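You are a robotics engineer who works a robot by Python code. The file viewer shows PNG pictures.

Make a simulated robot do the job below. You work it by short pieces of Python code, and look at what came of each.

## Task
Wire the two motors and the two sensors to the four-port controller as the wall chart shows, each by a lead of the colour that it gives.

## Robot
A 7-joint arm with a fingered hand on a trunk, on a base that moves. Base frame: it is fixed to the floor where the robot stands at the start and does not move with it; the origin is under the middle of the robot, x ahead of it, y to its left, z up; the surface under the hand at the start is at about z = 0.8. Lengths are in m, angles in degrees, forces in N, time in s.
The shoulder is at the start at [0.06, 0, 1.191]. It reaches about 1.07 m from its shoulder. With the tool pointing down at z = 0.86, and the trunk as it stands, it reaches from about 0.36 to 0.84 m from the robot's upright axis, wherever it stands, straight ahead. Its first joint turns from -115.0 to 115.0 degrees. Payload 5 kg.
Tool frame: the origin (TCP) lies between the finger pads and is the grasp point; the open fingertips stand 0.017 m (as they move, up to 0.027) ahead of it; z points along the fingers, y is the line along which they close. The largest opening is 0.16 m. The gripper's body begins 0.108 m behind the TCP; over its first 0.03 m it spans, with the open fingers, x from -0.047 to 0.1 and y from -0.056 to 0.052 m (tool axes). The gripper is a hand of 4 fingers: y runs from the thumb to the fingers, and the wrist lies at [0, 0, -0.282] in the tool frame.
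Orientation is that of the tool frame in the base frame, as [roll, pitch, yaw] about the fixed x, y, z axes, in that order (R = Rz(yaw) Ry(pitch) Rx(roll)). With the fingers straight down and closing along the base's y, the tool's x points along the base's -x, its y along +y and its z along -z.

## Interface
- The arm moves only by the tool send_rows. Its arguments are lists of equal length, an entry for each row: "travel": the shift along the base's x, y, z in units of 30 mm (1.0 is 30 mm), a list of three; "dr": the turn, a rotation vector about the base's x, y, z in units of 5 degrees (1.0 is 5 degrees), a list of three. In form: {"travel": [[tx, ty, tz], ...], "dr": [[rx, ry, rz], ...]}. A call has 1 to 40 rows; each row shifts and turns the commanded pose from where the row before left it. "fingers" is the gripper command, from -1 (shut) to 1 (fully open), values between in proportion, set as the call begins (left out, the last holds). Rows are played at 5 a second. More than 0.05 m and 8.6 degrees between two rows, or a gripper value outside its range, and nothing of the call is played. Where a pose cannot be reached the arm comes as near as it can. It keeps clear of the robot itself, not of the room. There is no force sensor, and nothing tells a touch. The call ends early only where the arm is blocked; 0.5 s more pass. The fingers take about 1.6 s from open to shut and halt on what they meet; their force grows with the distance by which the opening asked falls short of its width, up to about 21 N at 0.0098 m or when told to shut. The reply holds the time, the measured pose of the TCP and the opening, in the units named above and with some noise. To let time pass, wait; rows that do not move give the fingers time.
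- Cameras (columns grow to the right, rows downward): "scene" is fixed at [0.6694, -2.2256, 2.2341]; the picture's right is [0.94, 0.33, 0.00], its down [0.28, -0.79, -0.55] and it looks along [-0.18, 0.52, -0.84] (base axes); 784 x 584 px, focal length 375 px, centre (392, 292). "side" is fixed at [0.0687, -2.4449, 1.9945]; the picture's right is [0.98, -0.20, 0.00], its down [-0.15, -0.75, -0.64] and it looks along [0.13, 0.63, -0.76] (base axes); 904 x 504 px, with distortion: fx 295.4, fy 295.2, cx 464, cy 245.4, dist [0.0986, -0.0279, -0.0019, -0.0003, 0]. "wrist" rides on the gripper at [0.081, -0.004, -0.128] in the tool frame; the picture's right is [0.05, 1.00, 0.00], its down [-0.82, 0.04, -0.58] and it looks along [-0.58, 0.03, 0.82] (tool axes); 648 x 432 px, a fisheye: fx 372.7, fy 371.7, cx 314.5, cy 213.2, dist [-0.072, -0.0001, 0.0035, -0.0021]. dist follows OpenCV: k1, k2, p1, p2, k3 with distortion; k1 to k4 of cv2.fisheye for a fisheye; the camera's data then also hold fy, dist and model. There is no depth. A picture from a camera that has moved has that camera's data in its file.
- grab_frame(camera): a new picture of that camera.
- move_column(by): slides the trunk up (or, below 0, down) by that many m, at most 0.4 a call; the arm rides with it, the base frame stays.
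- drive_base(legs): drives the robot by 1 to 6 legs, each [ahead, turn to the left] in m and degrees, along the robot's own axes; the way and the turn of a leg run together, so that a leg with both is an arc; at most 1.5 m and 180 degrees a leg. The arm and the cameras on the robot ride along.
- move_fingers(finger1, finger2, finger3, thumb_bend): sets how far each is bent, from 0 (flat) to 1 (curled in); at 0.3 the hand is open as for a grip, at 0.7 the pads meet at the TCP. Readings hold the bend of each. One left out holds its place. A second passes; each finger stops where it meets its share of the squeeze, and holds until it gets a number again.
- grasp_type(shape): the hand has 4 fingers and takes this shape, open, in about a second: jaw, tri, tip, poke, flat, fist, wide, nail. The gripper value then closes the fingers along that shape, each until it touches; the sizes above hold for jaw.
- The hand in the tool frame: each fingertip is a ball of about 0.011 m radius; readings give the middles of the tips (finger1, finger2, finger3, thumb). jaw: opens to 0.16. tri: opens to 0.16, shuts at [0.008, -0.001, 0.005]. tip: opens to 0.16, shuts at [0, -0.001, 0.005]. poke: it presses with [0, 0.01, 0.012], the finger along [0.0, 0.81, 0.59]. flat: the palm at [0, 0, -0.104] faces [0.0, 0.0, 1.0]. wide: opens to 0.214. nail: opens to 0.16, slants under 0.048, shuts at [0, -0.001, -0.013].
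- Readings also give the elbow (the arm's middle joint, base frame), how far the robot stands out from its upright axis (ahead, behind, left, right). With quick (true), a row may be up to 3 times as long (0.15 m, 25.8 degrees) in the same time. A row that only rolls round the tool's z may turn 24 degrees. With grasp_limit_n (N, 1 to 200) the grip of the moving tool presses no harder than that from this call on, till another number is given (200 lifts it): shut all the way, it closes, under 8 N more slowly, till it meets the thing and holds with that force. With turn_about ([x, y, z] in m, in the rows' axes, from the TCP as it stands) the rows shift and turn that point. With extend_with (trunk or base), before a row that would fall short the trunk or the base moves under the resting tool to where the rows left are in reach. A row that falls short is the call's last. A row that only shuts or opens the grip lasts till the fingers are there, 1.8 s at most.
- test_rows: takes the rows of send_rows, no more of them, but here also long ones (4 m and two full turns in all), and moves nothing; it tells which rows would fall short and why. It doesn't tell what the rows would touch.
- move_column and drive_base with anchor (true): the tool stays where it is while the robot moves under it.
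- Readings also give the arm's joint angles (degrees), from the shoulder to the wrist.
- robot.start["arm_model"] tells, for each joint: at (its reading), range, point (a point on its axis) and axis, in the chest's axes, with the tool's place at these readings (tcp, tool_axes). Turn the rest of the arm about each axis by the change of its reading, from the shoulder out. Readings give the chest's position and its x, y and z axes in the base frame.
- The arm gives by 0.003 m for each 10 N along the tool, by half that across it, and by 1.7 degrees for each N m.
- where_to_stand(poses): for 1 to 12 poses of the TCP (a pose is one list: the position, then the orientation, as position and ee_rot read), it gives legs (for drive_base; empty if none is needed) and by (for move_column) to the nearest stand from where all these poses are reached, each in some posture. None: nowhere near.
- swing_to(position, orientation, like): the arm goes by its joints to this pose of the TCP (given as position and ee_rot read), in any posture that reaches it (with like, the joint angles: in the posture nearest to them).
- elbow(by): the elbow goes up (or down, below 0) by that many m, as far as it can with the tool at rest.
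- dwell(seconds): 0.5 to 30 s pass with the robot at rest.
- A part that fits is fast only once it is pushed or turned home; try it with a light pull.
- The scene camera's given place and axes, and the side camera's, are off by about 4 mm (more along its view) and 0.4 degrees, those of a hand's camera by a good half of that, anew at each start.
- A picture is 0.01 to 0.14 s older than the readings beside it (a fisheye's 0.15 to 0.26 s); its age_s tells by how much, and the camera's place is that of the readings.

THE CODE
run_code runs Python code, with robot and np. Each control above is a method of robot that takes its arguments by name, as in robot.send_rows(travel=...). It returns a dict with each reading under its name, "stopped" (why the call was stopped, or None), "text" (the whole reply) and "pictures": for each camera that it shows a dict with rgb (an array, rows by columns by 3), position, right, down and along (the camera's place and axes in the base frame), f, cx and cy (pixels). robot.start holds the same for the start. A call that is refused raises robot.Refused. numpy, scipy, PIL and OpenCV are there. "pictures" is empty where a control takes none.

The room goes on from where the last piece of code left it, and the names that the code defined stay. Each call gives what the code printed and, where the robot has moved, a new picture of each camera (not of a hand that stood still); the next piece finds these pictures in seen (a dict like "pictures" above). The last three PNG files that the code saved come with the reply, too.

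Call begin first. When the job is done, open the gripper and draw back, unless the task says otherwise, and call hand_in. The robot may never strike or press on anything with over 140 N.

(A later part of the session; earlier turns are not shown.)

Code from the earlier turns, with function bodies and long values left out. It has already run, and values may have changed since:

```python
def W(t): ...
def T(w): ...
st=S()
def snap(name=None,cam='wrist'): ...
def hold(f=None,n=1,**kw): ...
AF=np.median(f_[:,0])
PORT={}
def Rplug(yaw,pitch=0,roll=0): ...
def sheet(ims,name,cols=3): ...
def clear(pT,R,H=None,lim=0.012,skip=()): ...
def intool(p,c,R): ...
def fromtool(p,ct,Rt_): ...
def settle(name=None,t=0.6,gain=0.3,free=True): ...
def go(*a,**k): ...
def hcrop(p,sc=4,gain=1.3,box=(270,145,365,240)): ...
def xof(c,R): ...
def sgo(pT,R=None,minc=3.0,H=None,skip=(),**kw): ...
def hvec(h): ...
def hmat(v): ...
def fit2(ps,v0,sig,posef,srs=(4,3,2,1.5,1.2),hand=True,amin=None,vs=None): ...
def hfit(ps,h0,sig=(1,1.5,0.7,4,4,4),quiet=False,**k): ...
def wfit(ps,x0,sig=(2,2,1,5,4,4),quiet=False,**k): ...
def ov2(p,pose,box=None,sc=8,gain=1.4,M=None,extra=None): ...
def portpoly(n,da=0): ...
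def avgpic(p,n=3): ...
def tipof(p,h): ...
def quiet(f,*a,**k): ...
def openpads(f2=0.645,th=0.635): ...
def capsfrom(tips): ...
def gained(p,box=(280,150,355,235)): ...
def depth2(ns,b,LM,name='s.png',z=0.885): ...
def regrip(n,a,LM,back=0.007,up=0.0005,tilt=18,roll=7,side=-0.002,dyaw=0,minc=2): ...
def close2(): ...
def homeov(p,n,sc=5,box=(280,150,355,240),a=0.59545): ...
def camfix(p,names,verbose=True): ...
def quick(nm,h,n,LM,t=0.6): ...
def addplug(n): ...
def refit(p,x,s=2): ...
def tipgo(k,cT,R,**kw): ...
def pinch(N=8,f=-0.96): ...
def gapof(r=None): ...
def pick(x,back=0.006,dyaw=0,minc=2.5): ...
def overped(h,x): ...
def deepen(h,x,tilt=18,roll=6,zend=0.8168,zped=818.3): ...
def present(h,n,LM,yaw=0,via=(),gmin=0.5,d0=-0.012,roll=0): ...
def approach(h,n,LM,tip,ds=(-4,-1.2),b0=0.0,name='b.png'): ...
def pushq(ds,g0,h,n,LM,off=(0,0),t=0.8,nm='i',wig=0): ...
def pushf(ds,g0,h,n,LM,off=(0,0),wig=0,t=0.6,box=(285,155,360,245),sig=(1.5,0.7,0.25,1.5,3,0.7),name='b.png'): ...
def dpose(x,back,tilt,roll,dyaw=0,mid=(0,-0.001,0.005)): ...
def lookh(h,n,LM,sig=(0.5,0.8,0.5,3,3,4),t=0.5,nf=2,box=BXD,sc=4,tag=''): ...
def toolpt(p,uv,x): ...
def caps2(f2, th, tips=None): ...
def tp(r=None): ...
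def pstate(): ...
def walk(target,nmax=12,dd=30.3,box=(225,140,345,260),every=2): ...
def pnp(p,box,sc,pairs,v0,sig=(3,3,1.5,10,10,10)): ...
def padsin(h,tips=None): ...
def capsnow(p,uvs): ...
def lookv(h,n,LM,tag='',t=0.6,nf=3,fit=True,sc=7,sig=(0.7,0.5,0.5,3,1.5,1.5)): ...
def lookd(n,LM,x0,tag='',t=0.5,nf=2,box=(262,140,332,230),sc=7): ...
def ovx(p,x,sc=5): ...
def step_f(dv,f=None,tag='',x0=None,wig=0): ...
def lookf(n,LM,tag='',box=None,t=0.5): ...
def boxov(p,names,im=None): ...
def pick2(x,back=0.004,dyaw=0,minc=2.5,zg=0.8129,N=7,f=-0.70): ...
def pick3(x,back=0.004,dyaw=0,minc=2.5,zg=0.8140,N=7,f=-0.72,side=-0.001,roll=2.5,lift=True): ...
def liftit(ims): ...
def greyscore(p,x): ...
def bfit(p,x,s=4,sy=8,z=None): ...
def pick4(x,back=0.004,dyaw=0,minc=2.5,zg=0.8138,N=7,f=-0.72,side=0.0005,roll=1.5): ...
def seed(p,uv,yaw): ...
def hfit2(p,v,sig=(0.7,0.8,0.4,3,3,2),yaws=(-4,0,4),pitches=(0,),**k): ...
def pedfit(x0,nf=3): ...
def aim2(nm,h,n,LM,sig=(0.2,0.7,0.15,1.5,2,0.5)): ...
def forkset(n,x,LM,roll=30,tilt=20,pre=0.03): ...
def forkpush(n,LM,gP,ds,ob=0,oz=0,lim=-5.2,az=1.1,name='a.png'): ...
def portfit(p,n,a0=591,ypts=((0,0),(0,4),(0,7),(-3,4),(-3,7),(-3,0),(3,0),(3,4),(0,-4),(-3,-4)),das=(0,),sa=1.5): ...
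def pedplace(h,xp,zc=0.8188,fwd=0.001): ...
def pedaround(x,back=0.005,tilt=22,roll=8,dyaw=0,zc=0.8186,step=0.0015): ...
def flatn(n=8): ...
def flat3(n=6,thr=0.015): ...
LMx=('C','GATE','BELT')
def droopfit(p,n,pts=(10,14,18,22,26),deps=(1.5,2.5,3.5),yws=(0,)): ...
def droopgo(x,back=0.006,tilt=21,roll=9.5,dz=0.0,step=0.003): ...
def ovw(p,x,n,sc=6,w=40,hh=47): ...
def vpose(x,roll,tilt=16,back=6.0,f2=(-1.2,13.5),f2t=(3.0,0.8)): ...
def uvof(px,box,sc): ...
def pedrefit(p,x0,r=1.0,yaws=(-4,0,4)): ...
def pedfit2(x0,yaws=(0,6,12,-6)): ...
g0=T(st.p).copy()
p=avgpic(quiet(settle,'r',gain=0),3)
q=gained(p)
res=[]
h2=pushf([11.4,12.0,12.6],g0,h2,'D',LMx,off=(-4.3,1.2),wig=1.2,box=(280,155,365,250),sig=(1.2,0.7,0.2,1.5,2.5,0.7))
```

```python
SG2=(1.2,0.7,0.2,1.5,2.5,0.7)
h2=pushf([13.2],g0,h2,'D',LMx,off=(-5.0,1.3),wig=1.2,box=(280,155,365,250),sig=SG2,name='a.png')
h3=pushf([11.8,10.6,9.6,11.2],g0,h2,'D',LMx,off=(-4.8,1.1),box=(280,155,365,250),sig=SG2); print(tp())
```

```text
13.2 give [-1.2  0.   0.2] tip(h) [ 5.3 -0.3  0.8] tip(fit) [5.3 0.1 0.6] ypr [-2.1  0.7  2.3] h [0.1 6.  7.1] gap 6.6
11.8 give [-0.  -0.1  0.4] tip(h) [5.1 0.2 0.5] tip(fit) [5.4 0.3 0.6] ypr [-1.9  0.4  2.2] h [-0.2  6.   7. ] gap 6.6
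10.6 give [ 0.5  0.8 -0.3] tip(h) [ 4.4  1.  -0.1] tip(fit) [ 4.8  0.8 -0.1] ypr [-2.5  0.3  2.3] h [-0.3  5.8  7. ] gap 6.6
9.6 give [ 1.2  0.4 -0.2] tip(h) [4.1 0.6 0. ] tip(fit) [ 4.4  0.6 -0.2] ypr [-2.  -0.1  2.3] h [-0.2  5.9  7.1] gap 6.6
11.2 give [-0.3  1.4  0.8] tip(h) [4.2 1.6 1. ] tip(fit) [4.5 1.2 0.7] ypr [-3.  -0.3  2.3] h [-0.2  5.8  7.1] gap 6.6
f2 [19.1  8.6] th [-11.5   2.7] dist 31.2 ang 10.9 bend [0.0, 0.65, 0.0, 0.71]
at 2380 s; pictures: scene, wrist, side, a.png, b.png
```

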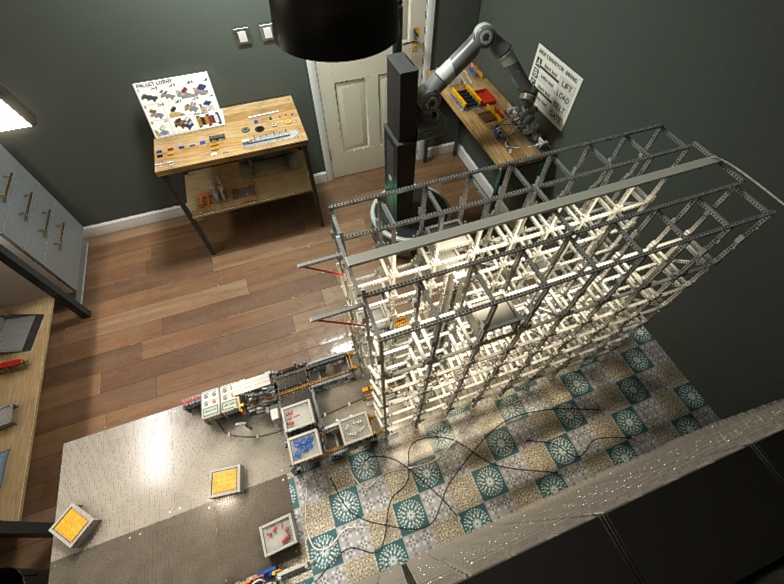

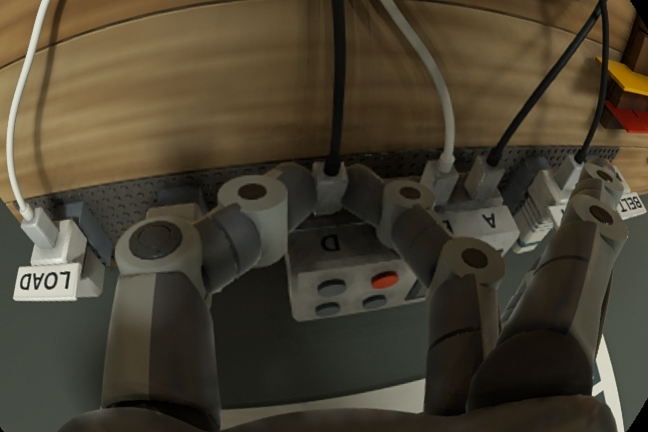

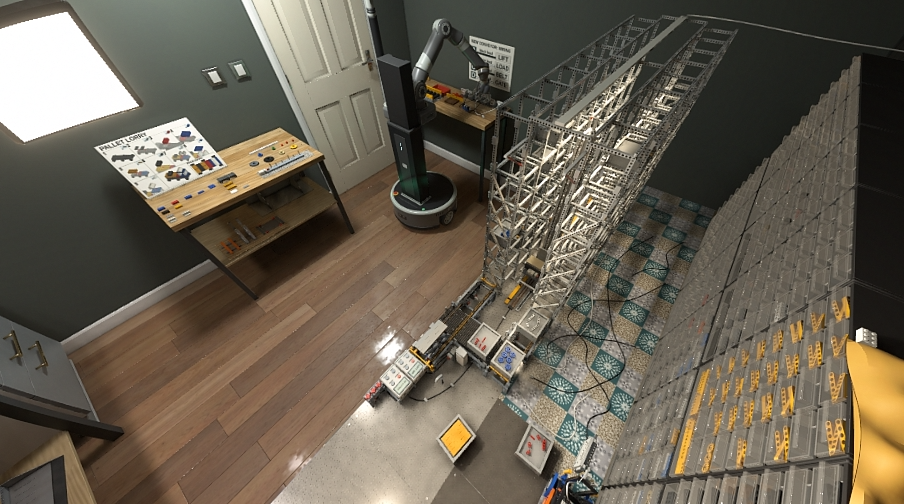

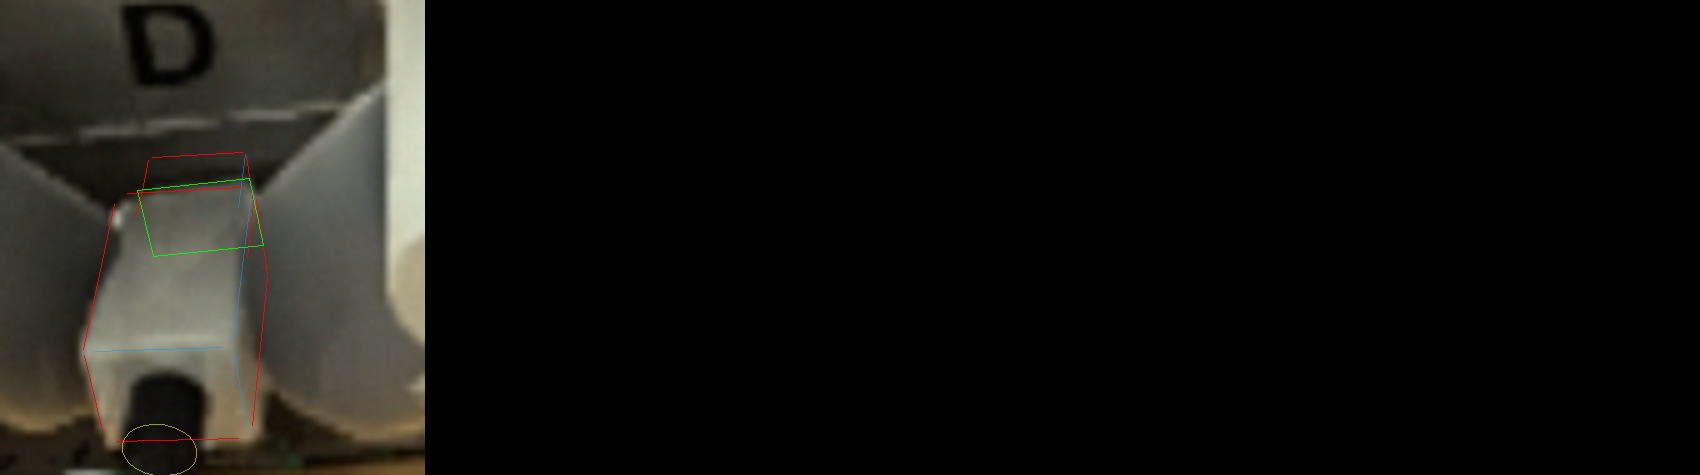

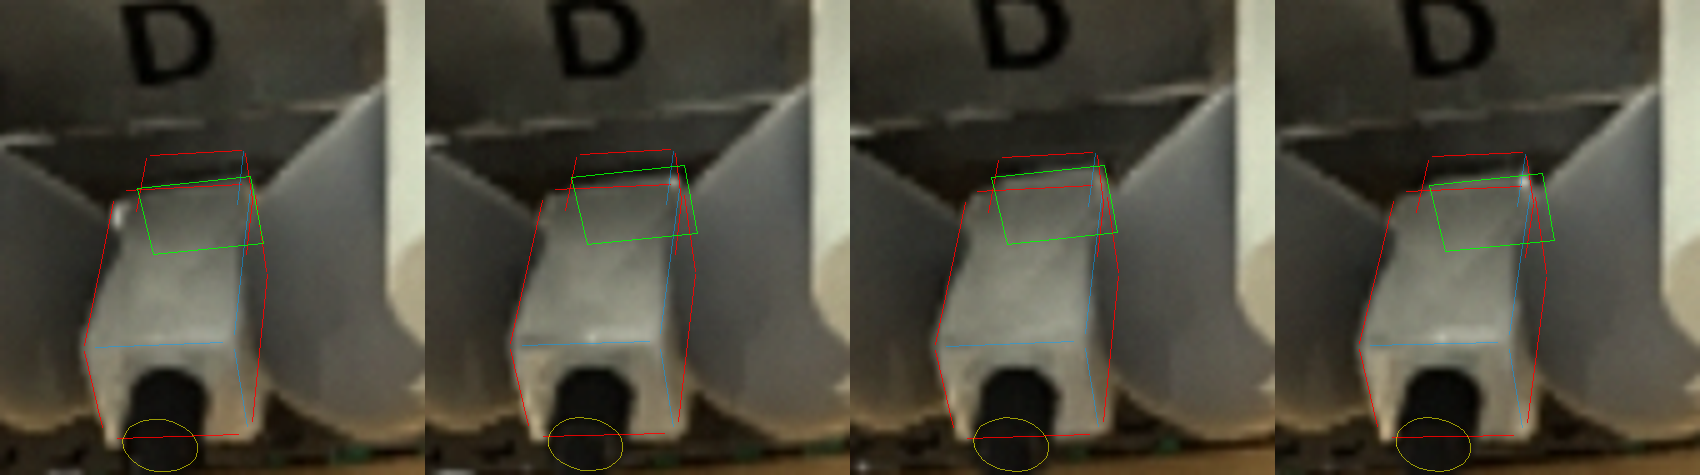

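```python
h2=pushf([12.6,13.3,13.9],g0,h2,'D',LMx,off=(-5.3,1.2),wig=1.2,box=(280,155,365,250),sig=SG2,name='a.png')
go(g0+np.array([12.6,-5.2,1.1])/1000,step=0.001)
hold(None,1,grasp_limit_n=200); openpads(0.625,0.65); print(tp())
p=avgpic(quiet(settle,'r',gain=0),2); xD=portfit(p,'D',a0=592,ypts=((0,0),(0,4),(-3,2),(3,2),(0,10)))
sheet([ovw(p,xD,'D',w=50)],'b.png',1)
```

```text
12.6 give [-1.2  0.2  0.5] tip(h) [4.7 0.  0.8] tip(fit) [4.9 0.1 0.7] ypr [-2.4  0.1  2.3] h [-0.2  6.1  7. ] gap 6.6
13.3 give [-1.  -0.4 -0.3] tip(h) [ 5.6 -0.6 -0. ] tip(fit) [ 5.  -0.5 -0.5] ypr [-2.4 -0.4  2.3] h [0.7 6.2 7.1] gap 6.6
13.9 give [-1.1 -0.4 -0.9] tip(h) [ 6.1 -0.6 -0.7] tip(fit) [ 5.5  0.4 -1.1] ypr [-0.7 -0.2  2.3] h [0.7 6.4 7.1] gap 6.6
f2 [26.3  7.6] th [-23.   4.] dist 49.4 ang 4.2 bend [0.0, 0.62, 0.0, 0.65]
  s 148 [ 591.6 -455.1  836.6    4.5    3.    -3.4] tip [ 4.2 -0.2  0.7]
  s 122 [ 593.4 -453.1  836.4   -7.2    3.1    0.8] tip [ 5.9 -2.   0.5]
  s 116 [ 592.1 -453.8  835.8   -3.7    3.    -2.6] tip [ 4.7 -1.6 -0.1]
at 2392 s; pictures: scene, wrist, side, a.png, b.png
```

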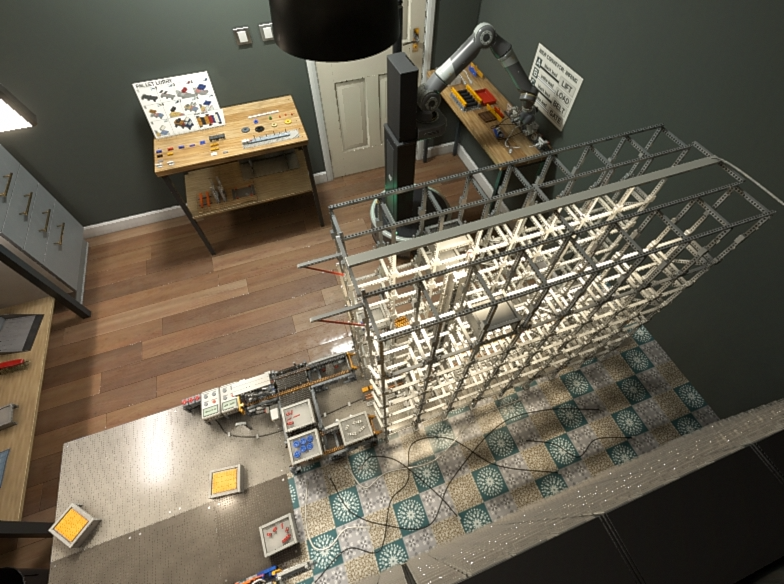

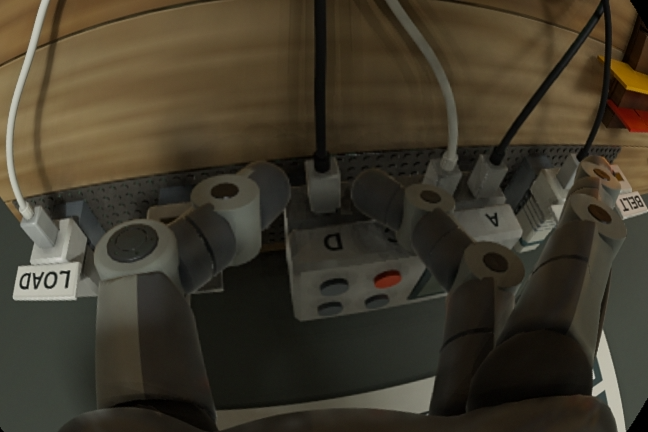

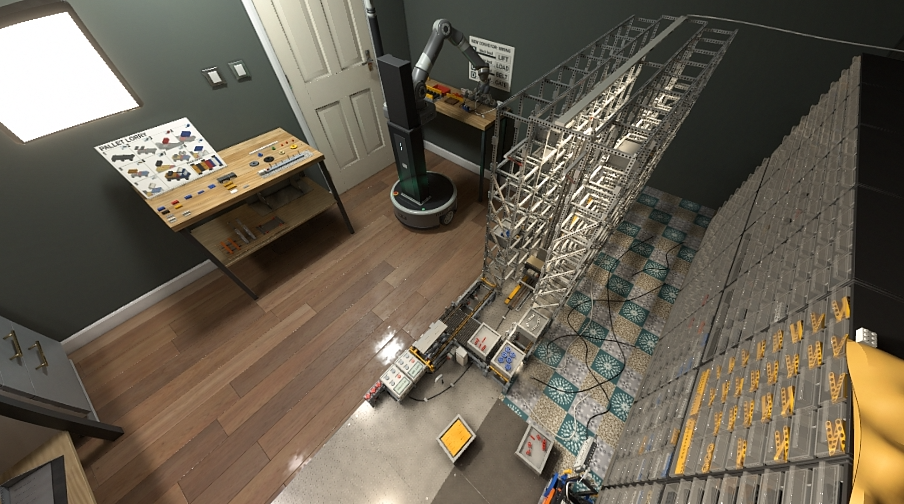

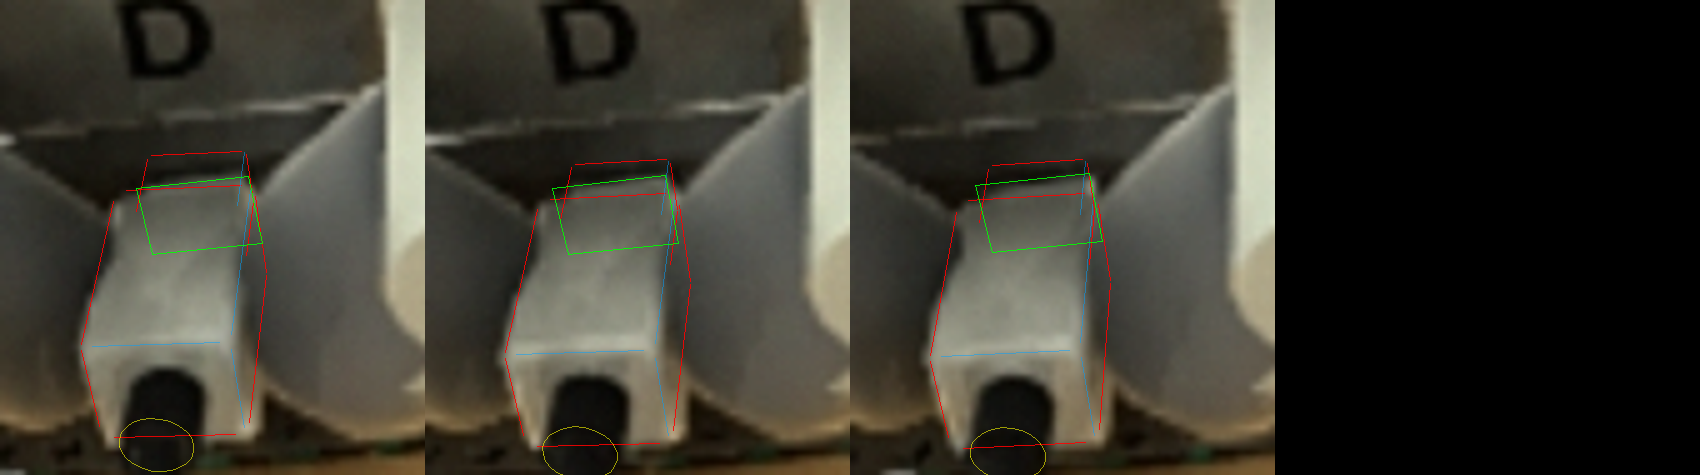

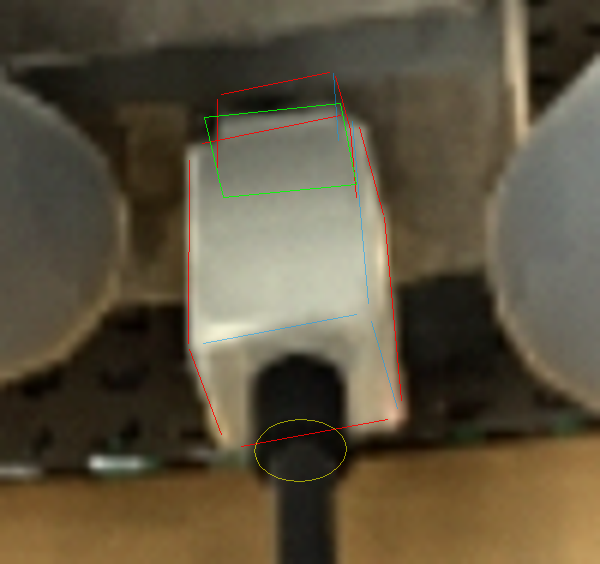

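```python
go(T(st.p)+[-0.006,0,0.03],step=0.005)
sgo([0.568,-0.47,0.89],step=0.01)
hold(-0.70,3); print(tp())
xD=np.array([591.3,-454.8,836.7,3.5,1,0])
g,Rd=dpose(xD,0.006,17,53); zt=T(Rd@np.array([0,0,1.0])); print(clear(g,Rd,capsfrom(st.last['fingertips']),lim=0.01))
sgo(g-zt*0.035+[-0.005,0,0.02],Rd,step=0.01,astep=4,minc=4)
sgo(g-zt*0.025,Rd,step=0.005,minc=3)
p=avgpic(quiet(settle,'r',gain=0.5),3); camfix(p,LMx,True); x2=portfit(p,'D',a0=591.3,ypts=((0,0),(4,0),(4,3),(2,-3)))
sheet([ovw(p,x2,'D',w=60,hh=60,sc=5)],'b.png',1)
```

```text
clear {'f2/ctrl': 7.5}
f2 [21.9  7.2] th [-25.2   4.2] dist 47.2 ang 3.6 bend [0.01, 0.64, 0.07, 0.64]
{'th/table': 2.7, 'th/ctrl': 7.0}
   cam shift [-0.1   1.24 -0.05] true-cmd [ 0.26  1.32 -0.23] ['C', 'BELT']
  s 200 [ 591.  -455.1  836.7    3.5    2.2    4. ] tip [ 3.6 -0.5  0.5]
  s 189 [ 591.3 -454.9  836.5    3.3    2.5    3.9] tip [ 4.  -0.4  0.4]
  s 167 [ 592.2 -454.3  836.1    2.6    2.7    4. ] tip [4.8 0.  0.1]
at 2401 s; pictures: scene, wrist, side, b.png
```

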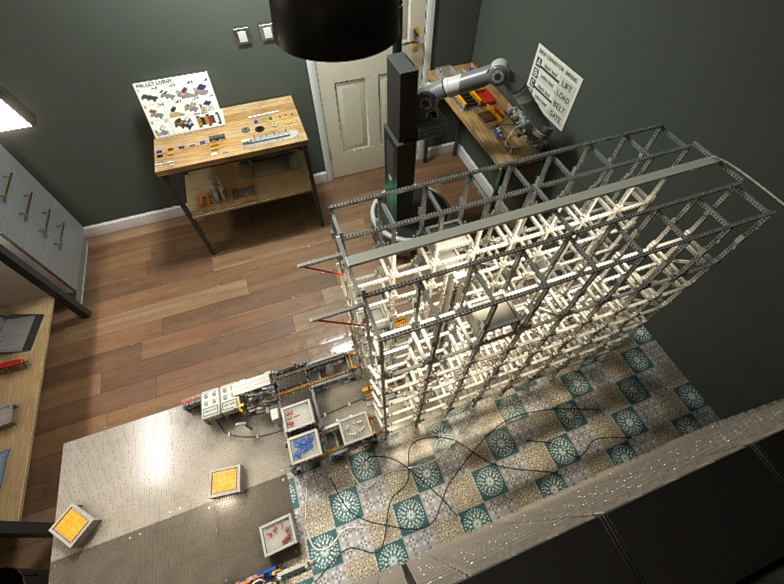

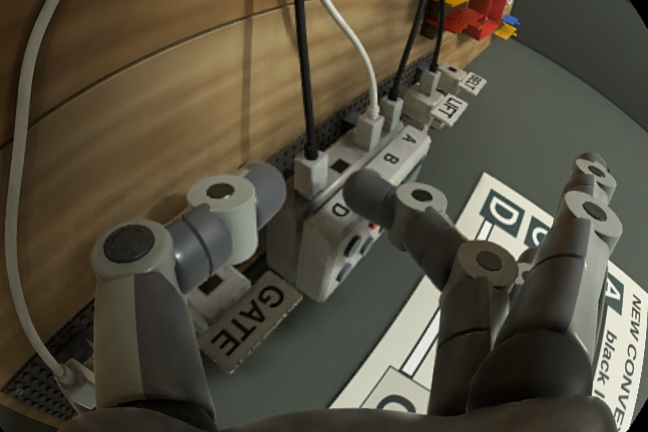

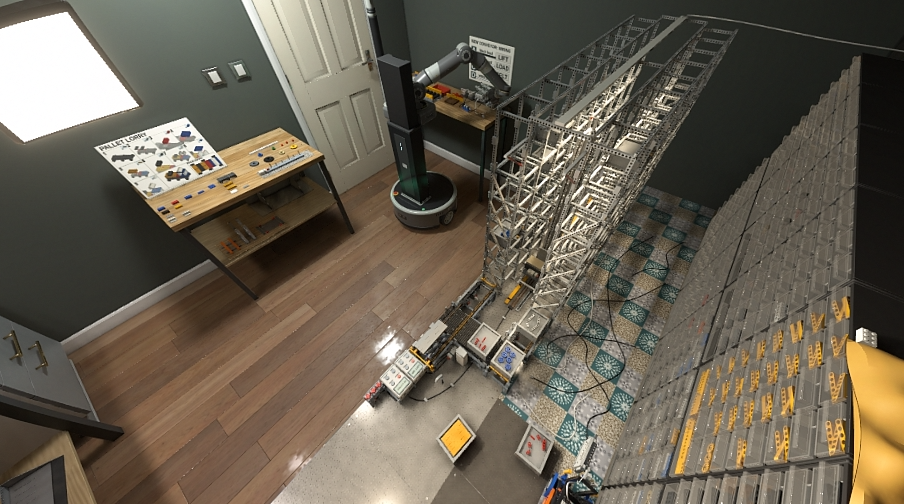

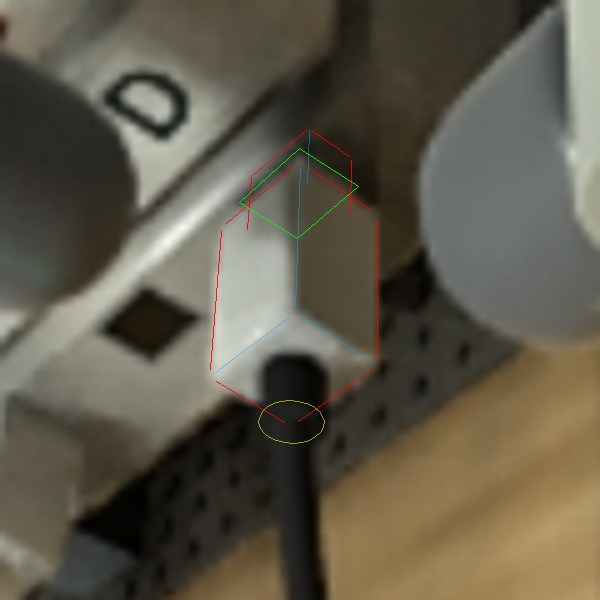

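```python
xD=np.array([591.1,-455.0,836.6,3.4,2.0,0])
g,Rd=dpose(xD,0.006,16,54); off=T(p['tcp']-st.p)
sgo(g-zt*0.008-off*0.6,Rd,step=0.004,minc=1); sgo(g-off*0.6,Rd,step=0.002,minc=1)
for k in range(3):
    p=avgpic(quiet(settle,'r',gain=0),3); camfix(p,LMx,False); e=g-T(p['tcp']); print('err',np.round(e*1000,2),camfix.used)
    if np.abs(e).max()<0.0006: break
    go(T(st.p)+np.clip(e*0.8,-0.002,0.002),step=0.001)
x2=wfit([gained(p)],np.r_[xD[:5],2],sig=(0.6,0.4,0.4,1.5,1.5,2),amin=AF-0.001,srs=(3,2,1.5,1.2)); hh=intool(p,W(x2[:3]/1000),Rplug(*x2[3:]))
print(np.round(hvec(hh),1),*padsin(hh),tp()); sheet([ovw(p,x2,'D',w=60,hh=60,sc=5)],'b.png',1)
```

```text
clear {'th/table': 7.0}
clear {'th/table': 2.4, 'th/ctrl': 7.0}
err [-0.03  0.41 -0.1 ] ['BELT']
world abz,yaw,pitch,roll [ 590.79 -455.55  836.82    3.3     2.62    5.79] sd [0.35 0.26 0.16 0.5  0.41 1.21] n 43 med 0.22
[ -5.5  -1.    6.4 -15.6   0.3 -48. ] [-4.8 16.9 15.5] [ -5.3 -16.8 -17.4] f2 [21.9  7.2] th [-25.2   4.2] dist 47.2 ang 3.6 bend [0.01, 0.64, 0.05, 0.64]
at 2404 s; pictures: scene, wrist, side, b.png
```

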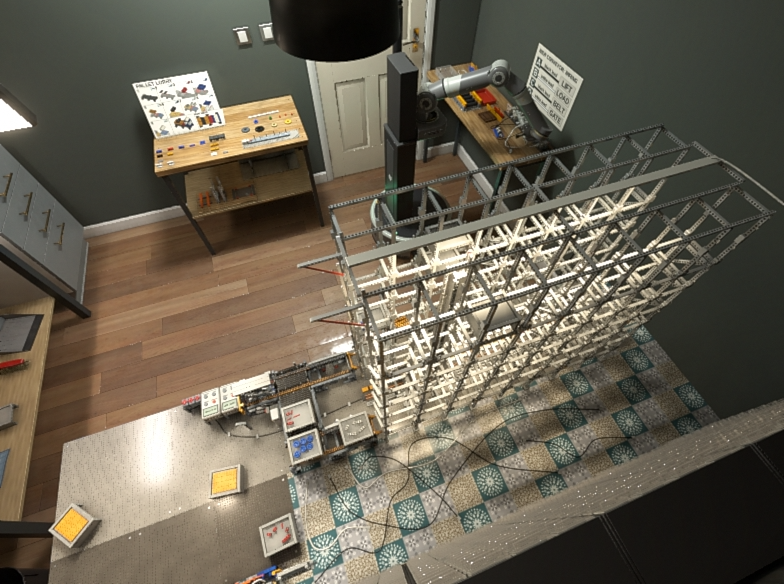

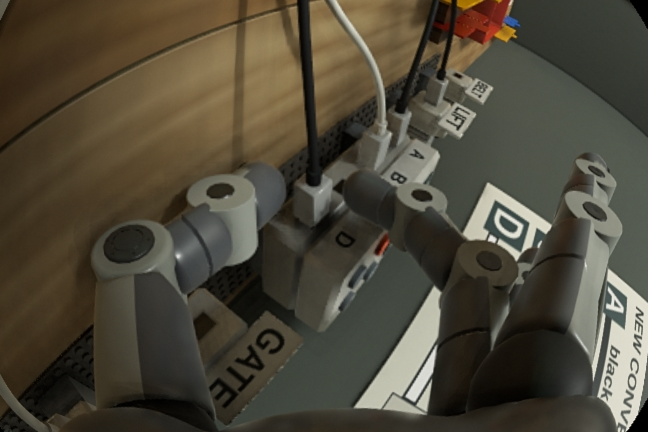

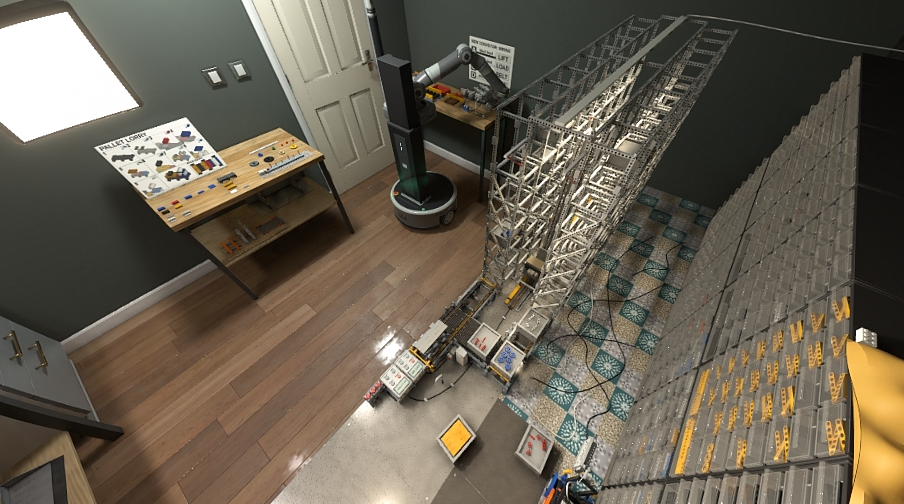

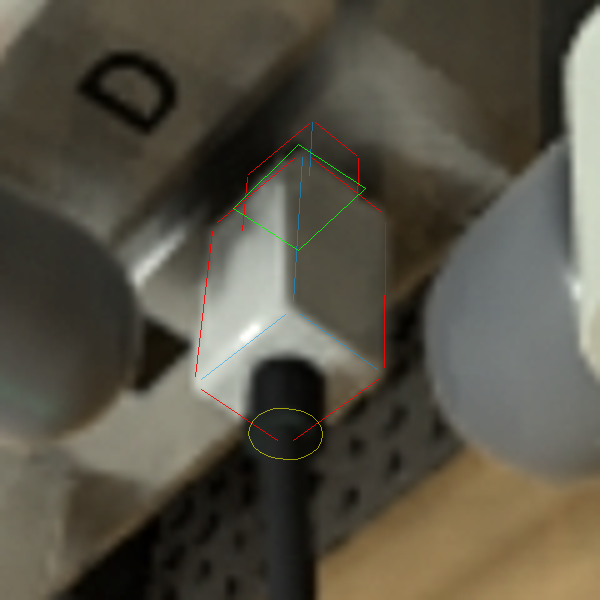

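```python
st.p=p['tcp'].copy()
pinch(9); print(tp())
p=avgpic(quiet(settle,'r',gain=0),3); camfix(p,LMx,True)
x2=wfit([gained(p)],np.r_[xD[:5],2],sig=(0.6,0.6,0.6,2.5,2.5,3),amin=AF-0.001,srs=(3,2,1.5,1.2)); hd=intool(p,W(x2[:3]/1000),Rplug(*x2[3:]))
print(np.round(hvec(hd),1),*padsin(hd)); sheet([ovw(p,x2,'D',w=60,hh=60,sc=5)],'b.png',1)
```

```text
w 0.0129 bend [0.12, 0.67, 0.14, 0.67] tips [[0.0301, 0.1128, -0.0043], [0.0003, 0.0165, 0.0065], [-0.0298, 0.1101, -0.0031], [-0.0002, -0.0191, 0.0042]] None
w 0.1169 bend [0.14, 0.67, 0.14, 0.67] tips [[0.0295, 0.1093, -0.0018], [0.0003, 0.0165, 0.0065], [-0.0302, 0.1097, -0.0032], [-0.0002, -0.0191, 0.0042]] None
f2 [16.5  6.5] th [-19.1   4.2] dist 35.7 ang 3.7 bend [0.14, 0.67, 0.14, 0.67]
   cam shift [0.03 0.05 0.37] true-cmd [-0.01  0.06 -0.11] ['BELT']
world abz,yaw,pitch,roll [ 590.94 -454.86  837.33    2.57    0.96    4.3 ] sd [0.44 0.34 0.2  0.57 0.41 1.57] n 29 med 0.19
[ -5.7  -0.1   6.6 -16.   -1.5 -49.5] [-6.2 11.9 11.5] [ -5.4 -13.  -14. ]
at 2412 s; pictures: scene, wrist, side, b.png
```

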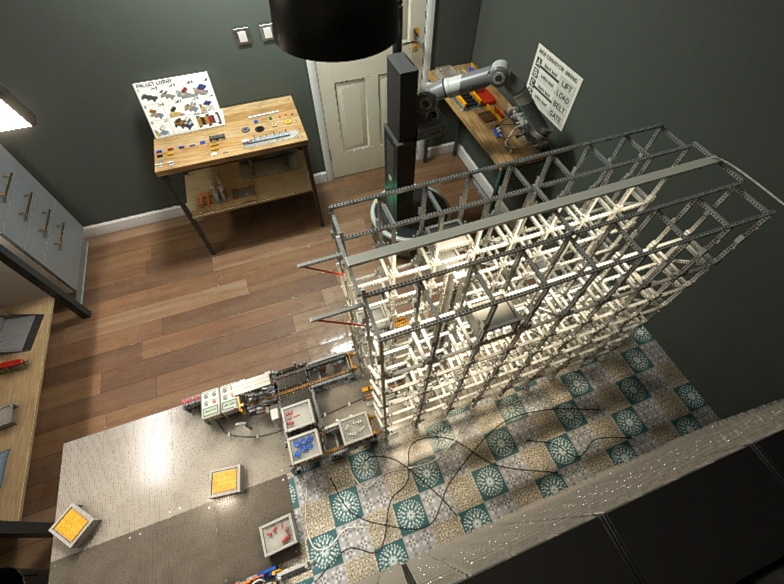

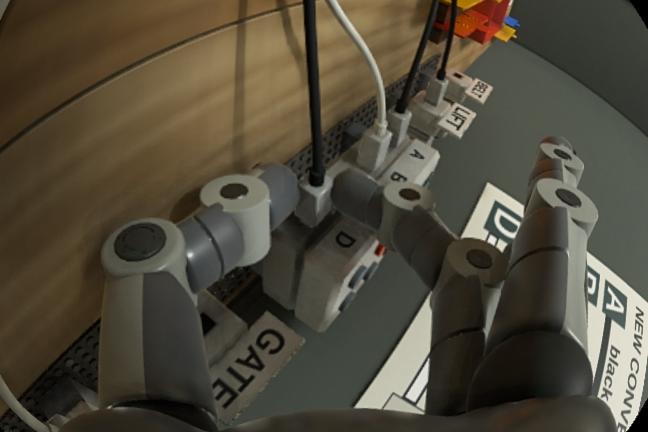

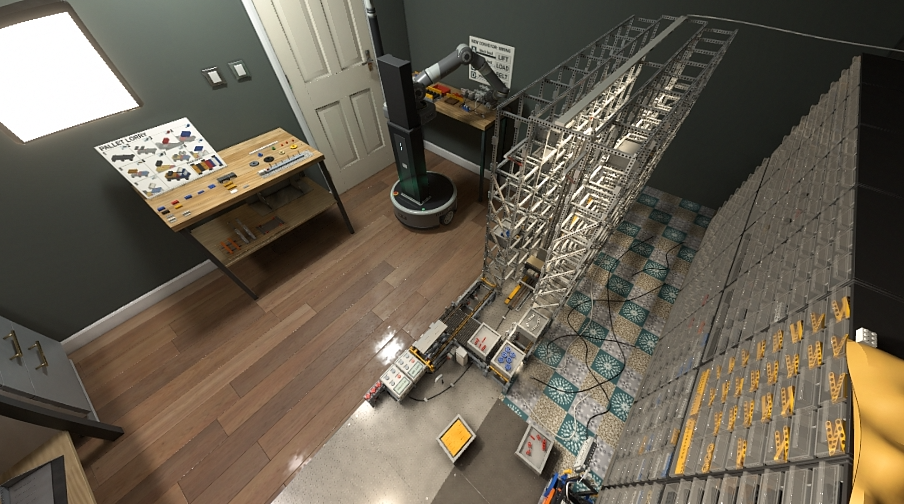

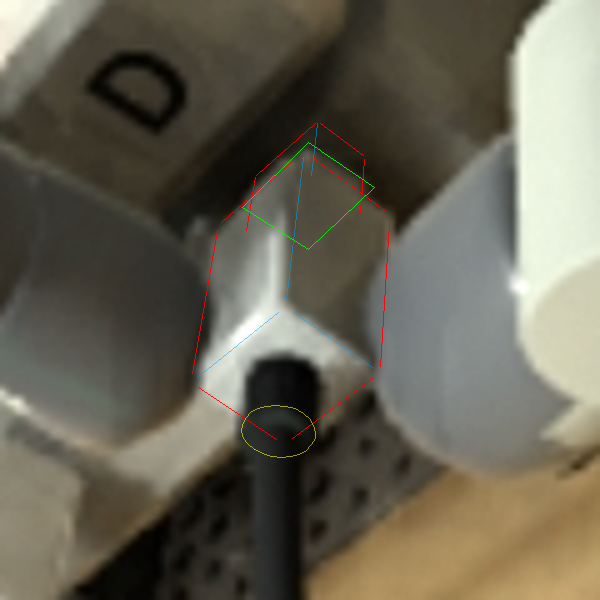

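```python
hold(-0.96,2,grasp_limit_n=9); print(tp())
g0=T(st.p).copy(); ims=[]; bxv=(255,145,365,245)
for d in (-1.5,-3,-4.5,-6.5,-9):
    go(g0+np.array([d,0,0])/1000,step=0.0008); p=quiet(settle,'r',gain=0,t=0.5); print(d,np.round(T(p['tcp']-st.p)*1000,1),tp()); ims.append(hcrop(gained(p),3.5,1.0,bxv) if False else hcrop(gained(p),4,1.0,bxv))
    if pstate()[0]<27: print('LOST'); break
sheet(ims,'b.png',3)
```

```text
f2 [15.4  6.4] th [-19.1   4.2] dist 34.6 ang 3.6 bend [0.13, 0.67, 0.16, 0.67]
-1.5 [ 0.5 -0.  -0.1] f2 [15.4  6.4] th [-19.1   4.2] dist 34.6 ang 3.6 bend [0.27, 0.67, 0.27, 0.67]
-3 [ 1.  -0.6  0.3] f2 [15.4  6.4] th [-19.1   4.2] dist 34.6 ang 3.6 bend [0.27, 0.67, 0.27, 0.67]
-4.5 [-0.4 -0.1 -0.1] f2 [13.8  6.1] th [-16.7   4.3] dist 30.6 ang 3.4 bend [0.27, 0.68, 0.27, 0.67]
-6.5 [-0.3 -0.4  0.4] f2 [13.8  6.1] th [-16.7   4.3] dist 30.6 ang 3.4 bend [0.27, 0.68, 0.27, 0.67]
-9 [-0.  -0.1 -0.1] f2 [13.8  6.1] th [-16.7   4.3] dist 30.6 ang 3.4 bend [0.27, 0.68, 0.27, 0.67]
at 2420 s; pictures: scene, wrist, side, b.png
```

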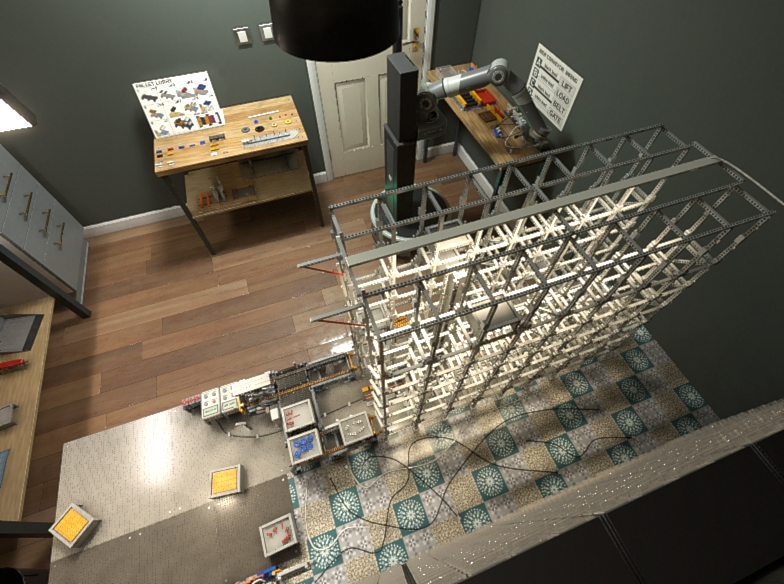

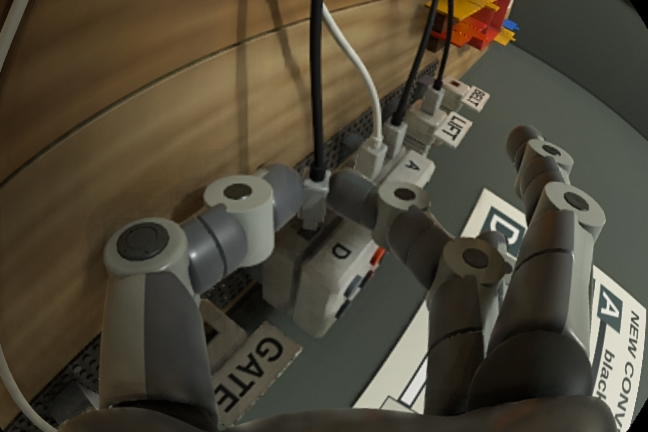

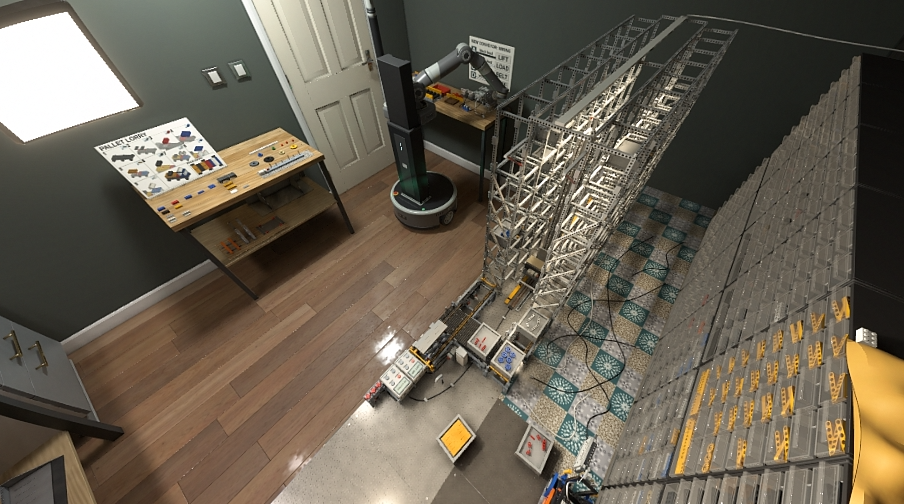

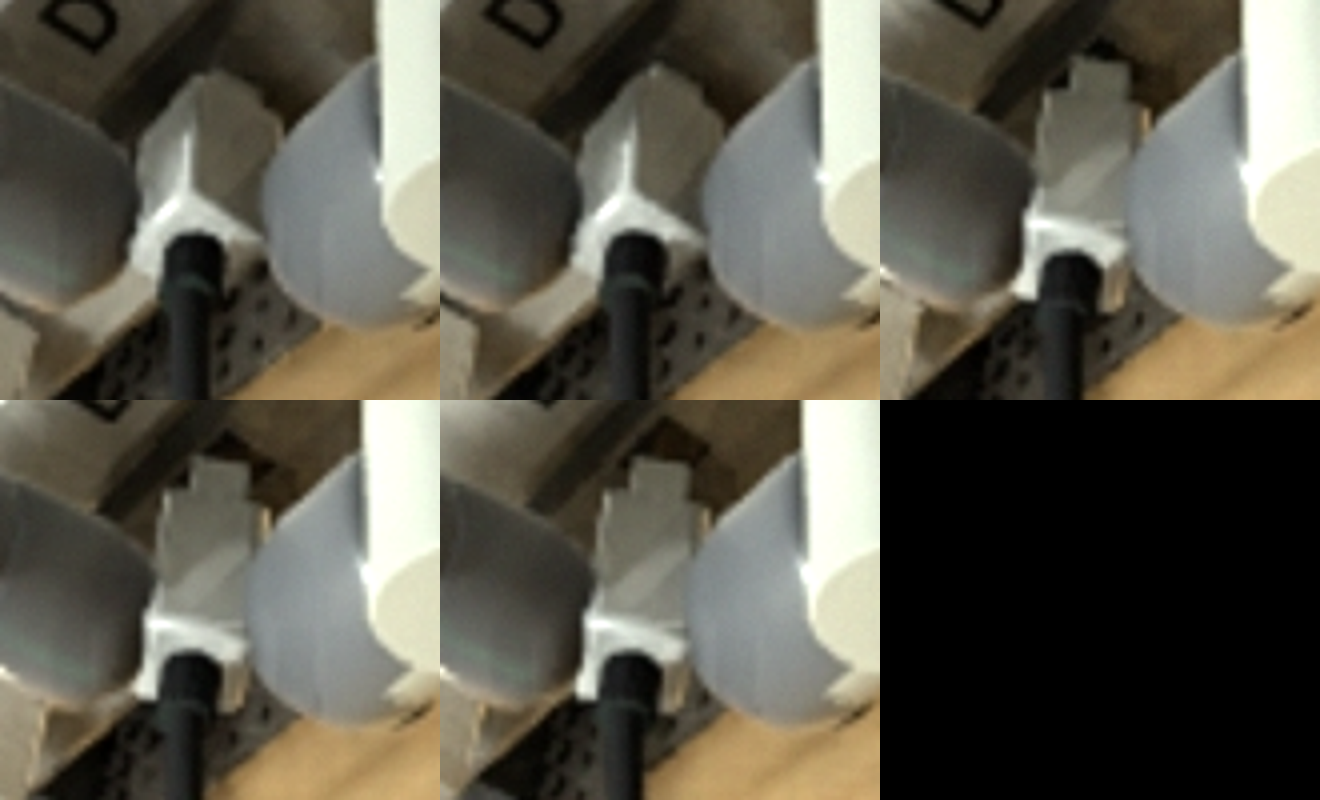

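```python
go(g0+np.array([-16,0,1])/1000,step=0.002)
def vfit(p,v0,rolls=(-5,0,5),dzs=(-1.5,0,1.5),sig=(0.7,0.7,1.0,2.5,2,3)):
    q=gained(p); res=[]
    for dr in rolls:
        for dz in dzs:
            v=np.array(v0,float)+[dz*-0.7,0,dz,0,0,dr]
            hh=hfit([q],hmat(v),sig=sig,amin=AF-0.001,srs=(3,2,1.5,1.2),quiet=True); res.append((fit2.n/(fit2.med+0.15),hh))
    res.sort(key=lambda r:-r[0])
    for s,hh in res[:3]: print('  s',round(s),np.round(hvec(hh),1),*padsin(hh))
    return res[0][1]
p=avgpic(quiet(settle,'r',gain=0),4); hv1=vfit(p,[-5.7,-0.5,7,-14,-2,-82])
BV=(270,150,350,240); sheet([ov2(gained(p),fromtool(p,*hv1),box=BV,sc=7,gain=1.0),hcrop(gained(p),7,1.0,BV)],'b.png',2)
```

```text
s 111 [ -3.4   0.    6.  -14.1  -1.7 -85. ] [-3.9  2.2 13.5] [ -3.2  -2.3 -16.7]
  s 110 [ -4.7  -0.1   7.5 -12.   -3.1 -90.5] [-5.8 -0.4 13.6] [ -4.4  -2.  -16.8]
  s 92 [ -4.6   0.2   7.5 -12.9  -1.5 -76.4] [-5.3  2.8 13.2] [ -4.7  -6.1 -16. ]
at 2422 s; pictures: scene, wrist, side, b.png
```

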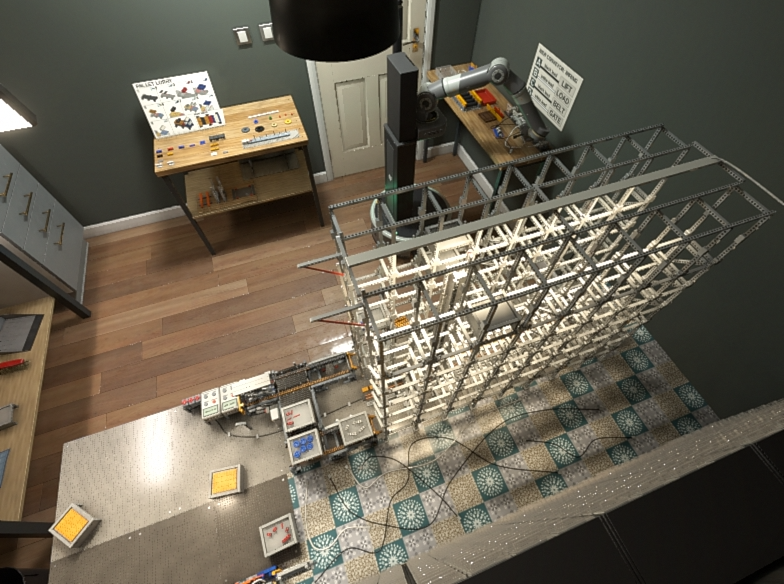

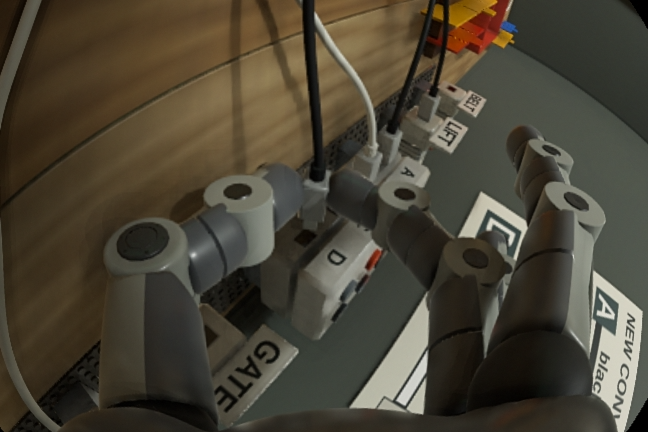

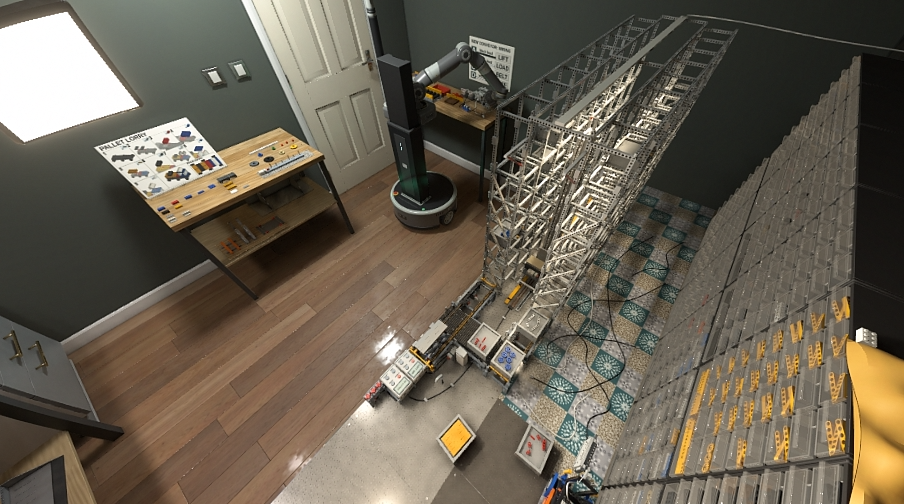

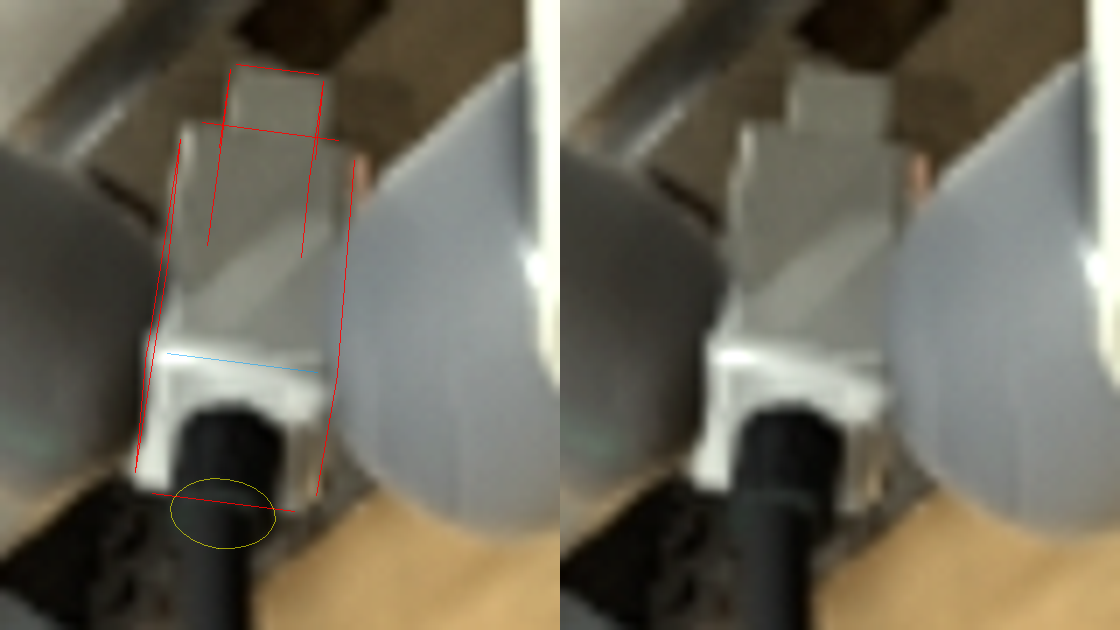

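```python
st.last=robot.move_fingers(finger1=0,finger3=0); hold(None,1,grasp_limit_n=200); print(tp())
FB={'f2':0.70,'th':0.685}
st.last=robot.move_fingers(finger2=FB['f2'],thumb_bend=FB['th'],finger1=0,finger3=0); print(tp())
ims=[hcrop(gained(snap()),3,1.0,(225,140,345,260))]
ims+=walk(-3,nmax=4,every=1); sheet(ims,'b.png',5)
```

```text
f2 [13.8  6.1] th [-16.7   4.3] dist 30.6 ang 3.4 bend [0.02, 0.68, 0.02, 0.67]
f2 [12.8  8.3] th [-18.2   5.3] dist 31.1 ang 5.5 bend [0.0, 0.68, 0.0, 0.69]
{'f2': 0.708, 'th': 0.685} f2 [13.8  7. ] th [-16.6   3.1] dist 30.6 ang 7.3 bend [0.0, 0.68, 0.0, 0.67]
{'f2': 0.716, 'th': 0.685} f2 [11.9  5.8] th [-18.6   4. ] dist 30.6 ang 3.4 bend [0.0, 0.7, 0.0, 0.66]
{'f2': 0.724, 'th': 0.685} f2 [14.5  7.1] th [-16.6   6.1] dist 31.1 ang 1.8 bend [0.0, 0.68, 0.0, 0.7]
{'f2': 0.732, 'th': 0.685} f2 [10.1  4.8] th [-20.2   5.2] dist 30.3 ang -0.8 bend [0.0, 0.7, 0.0, 0.67]
at 2429 s; pictures: scene, wrist, side, b.png
```

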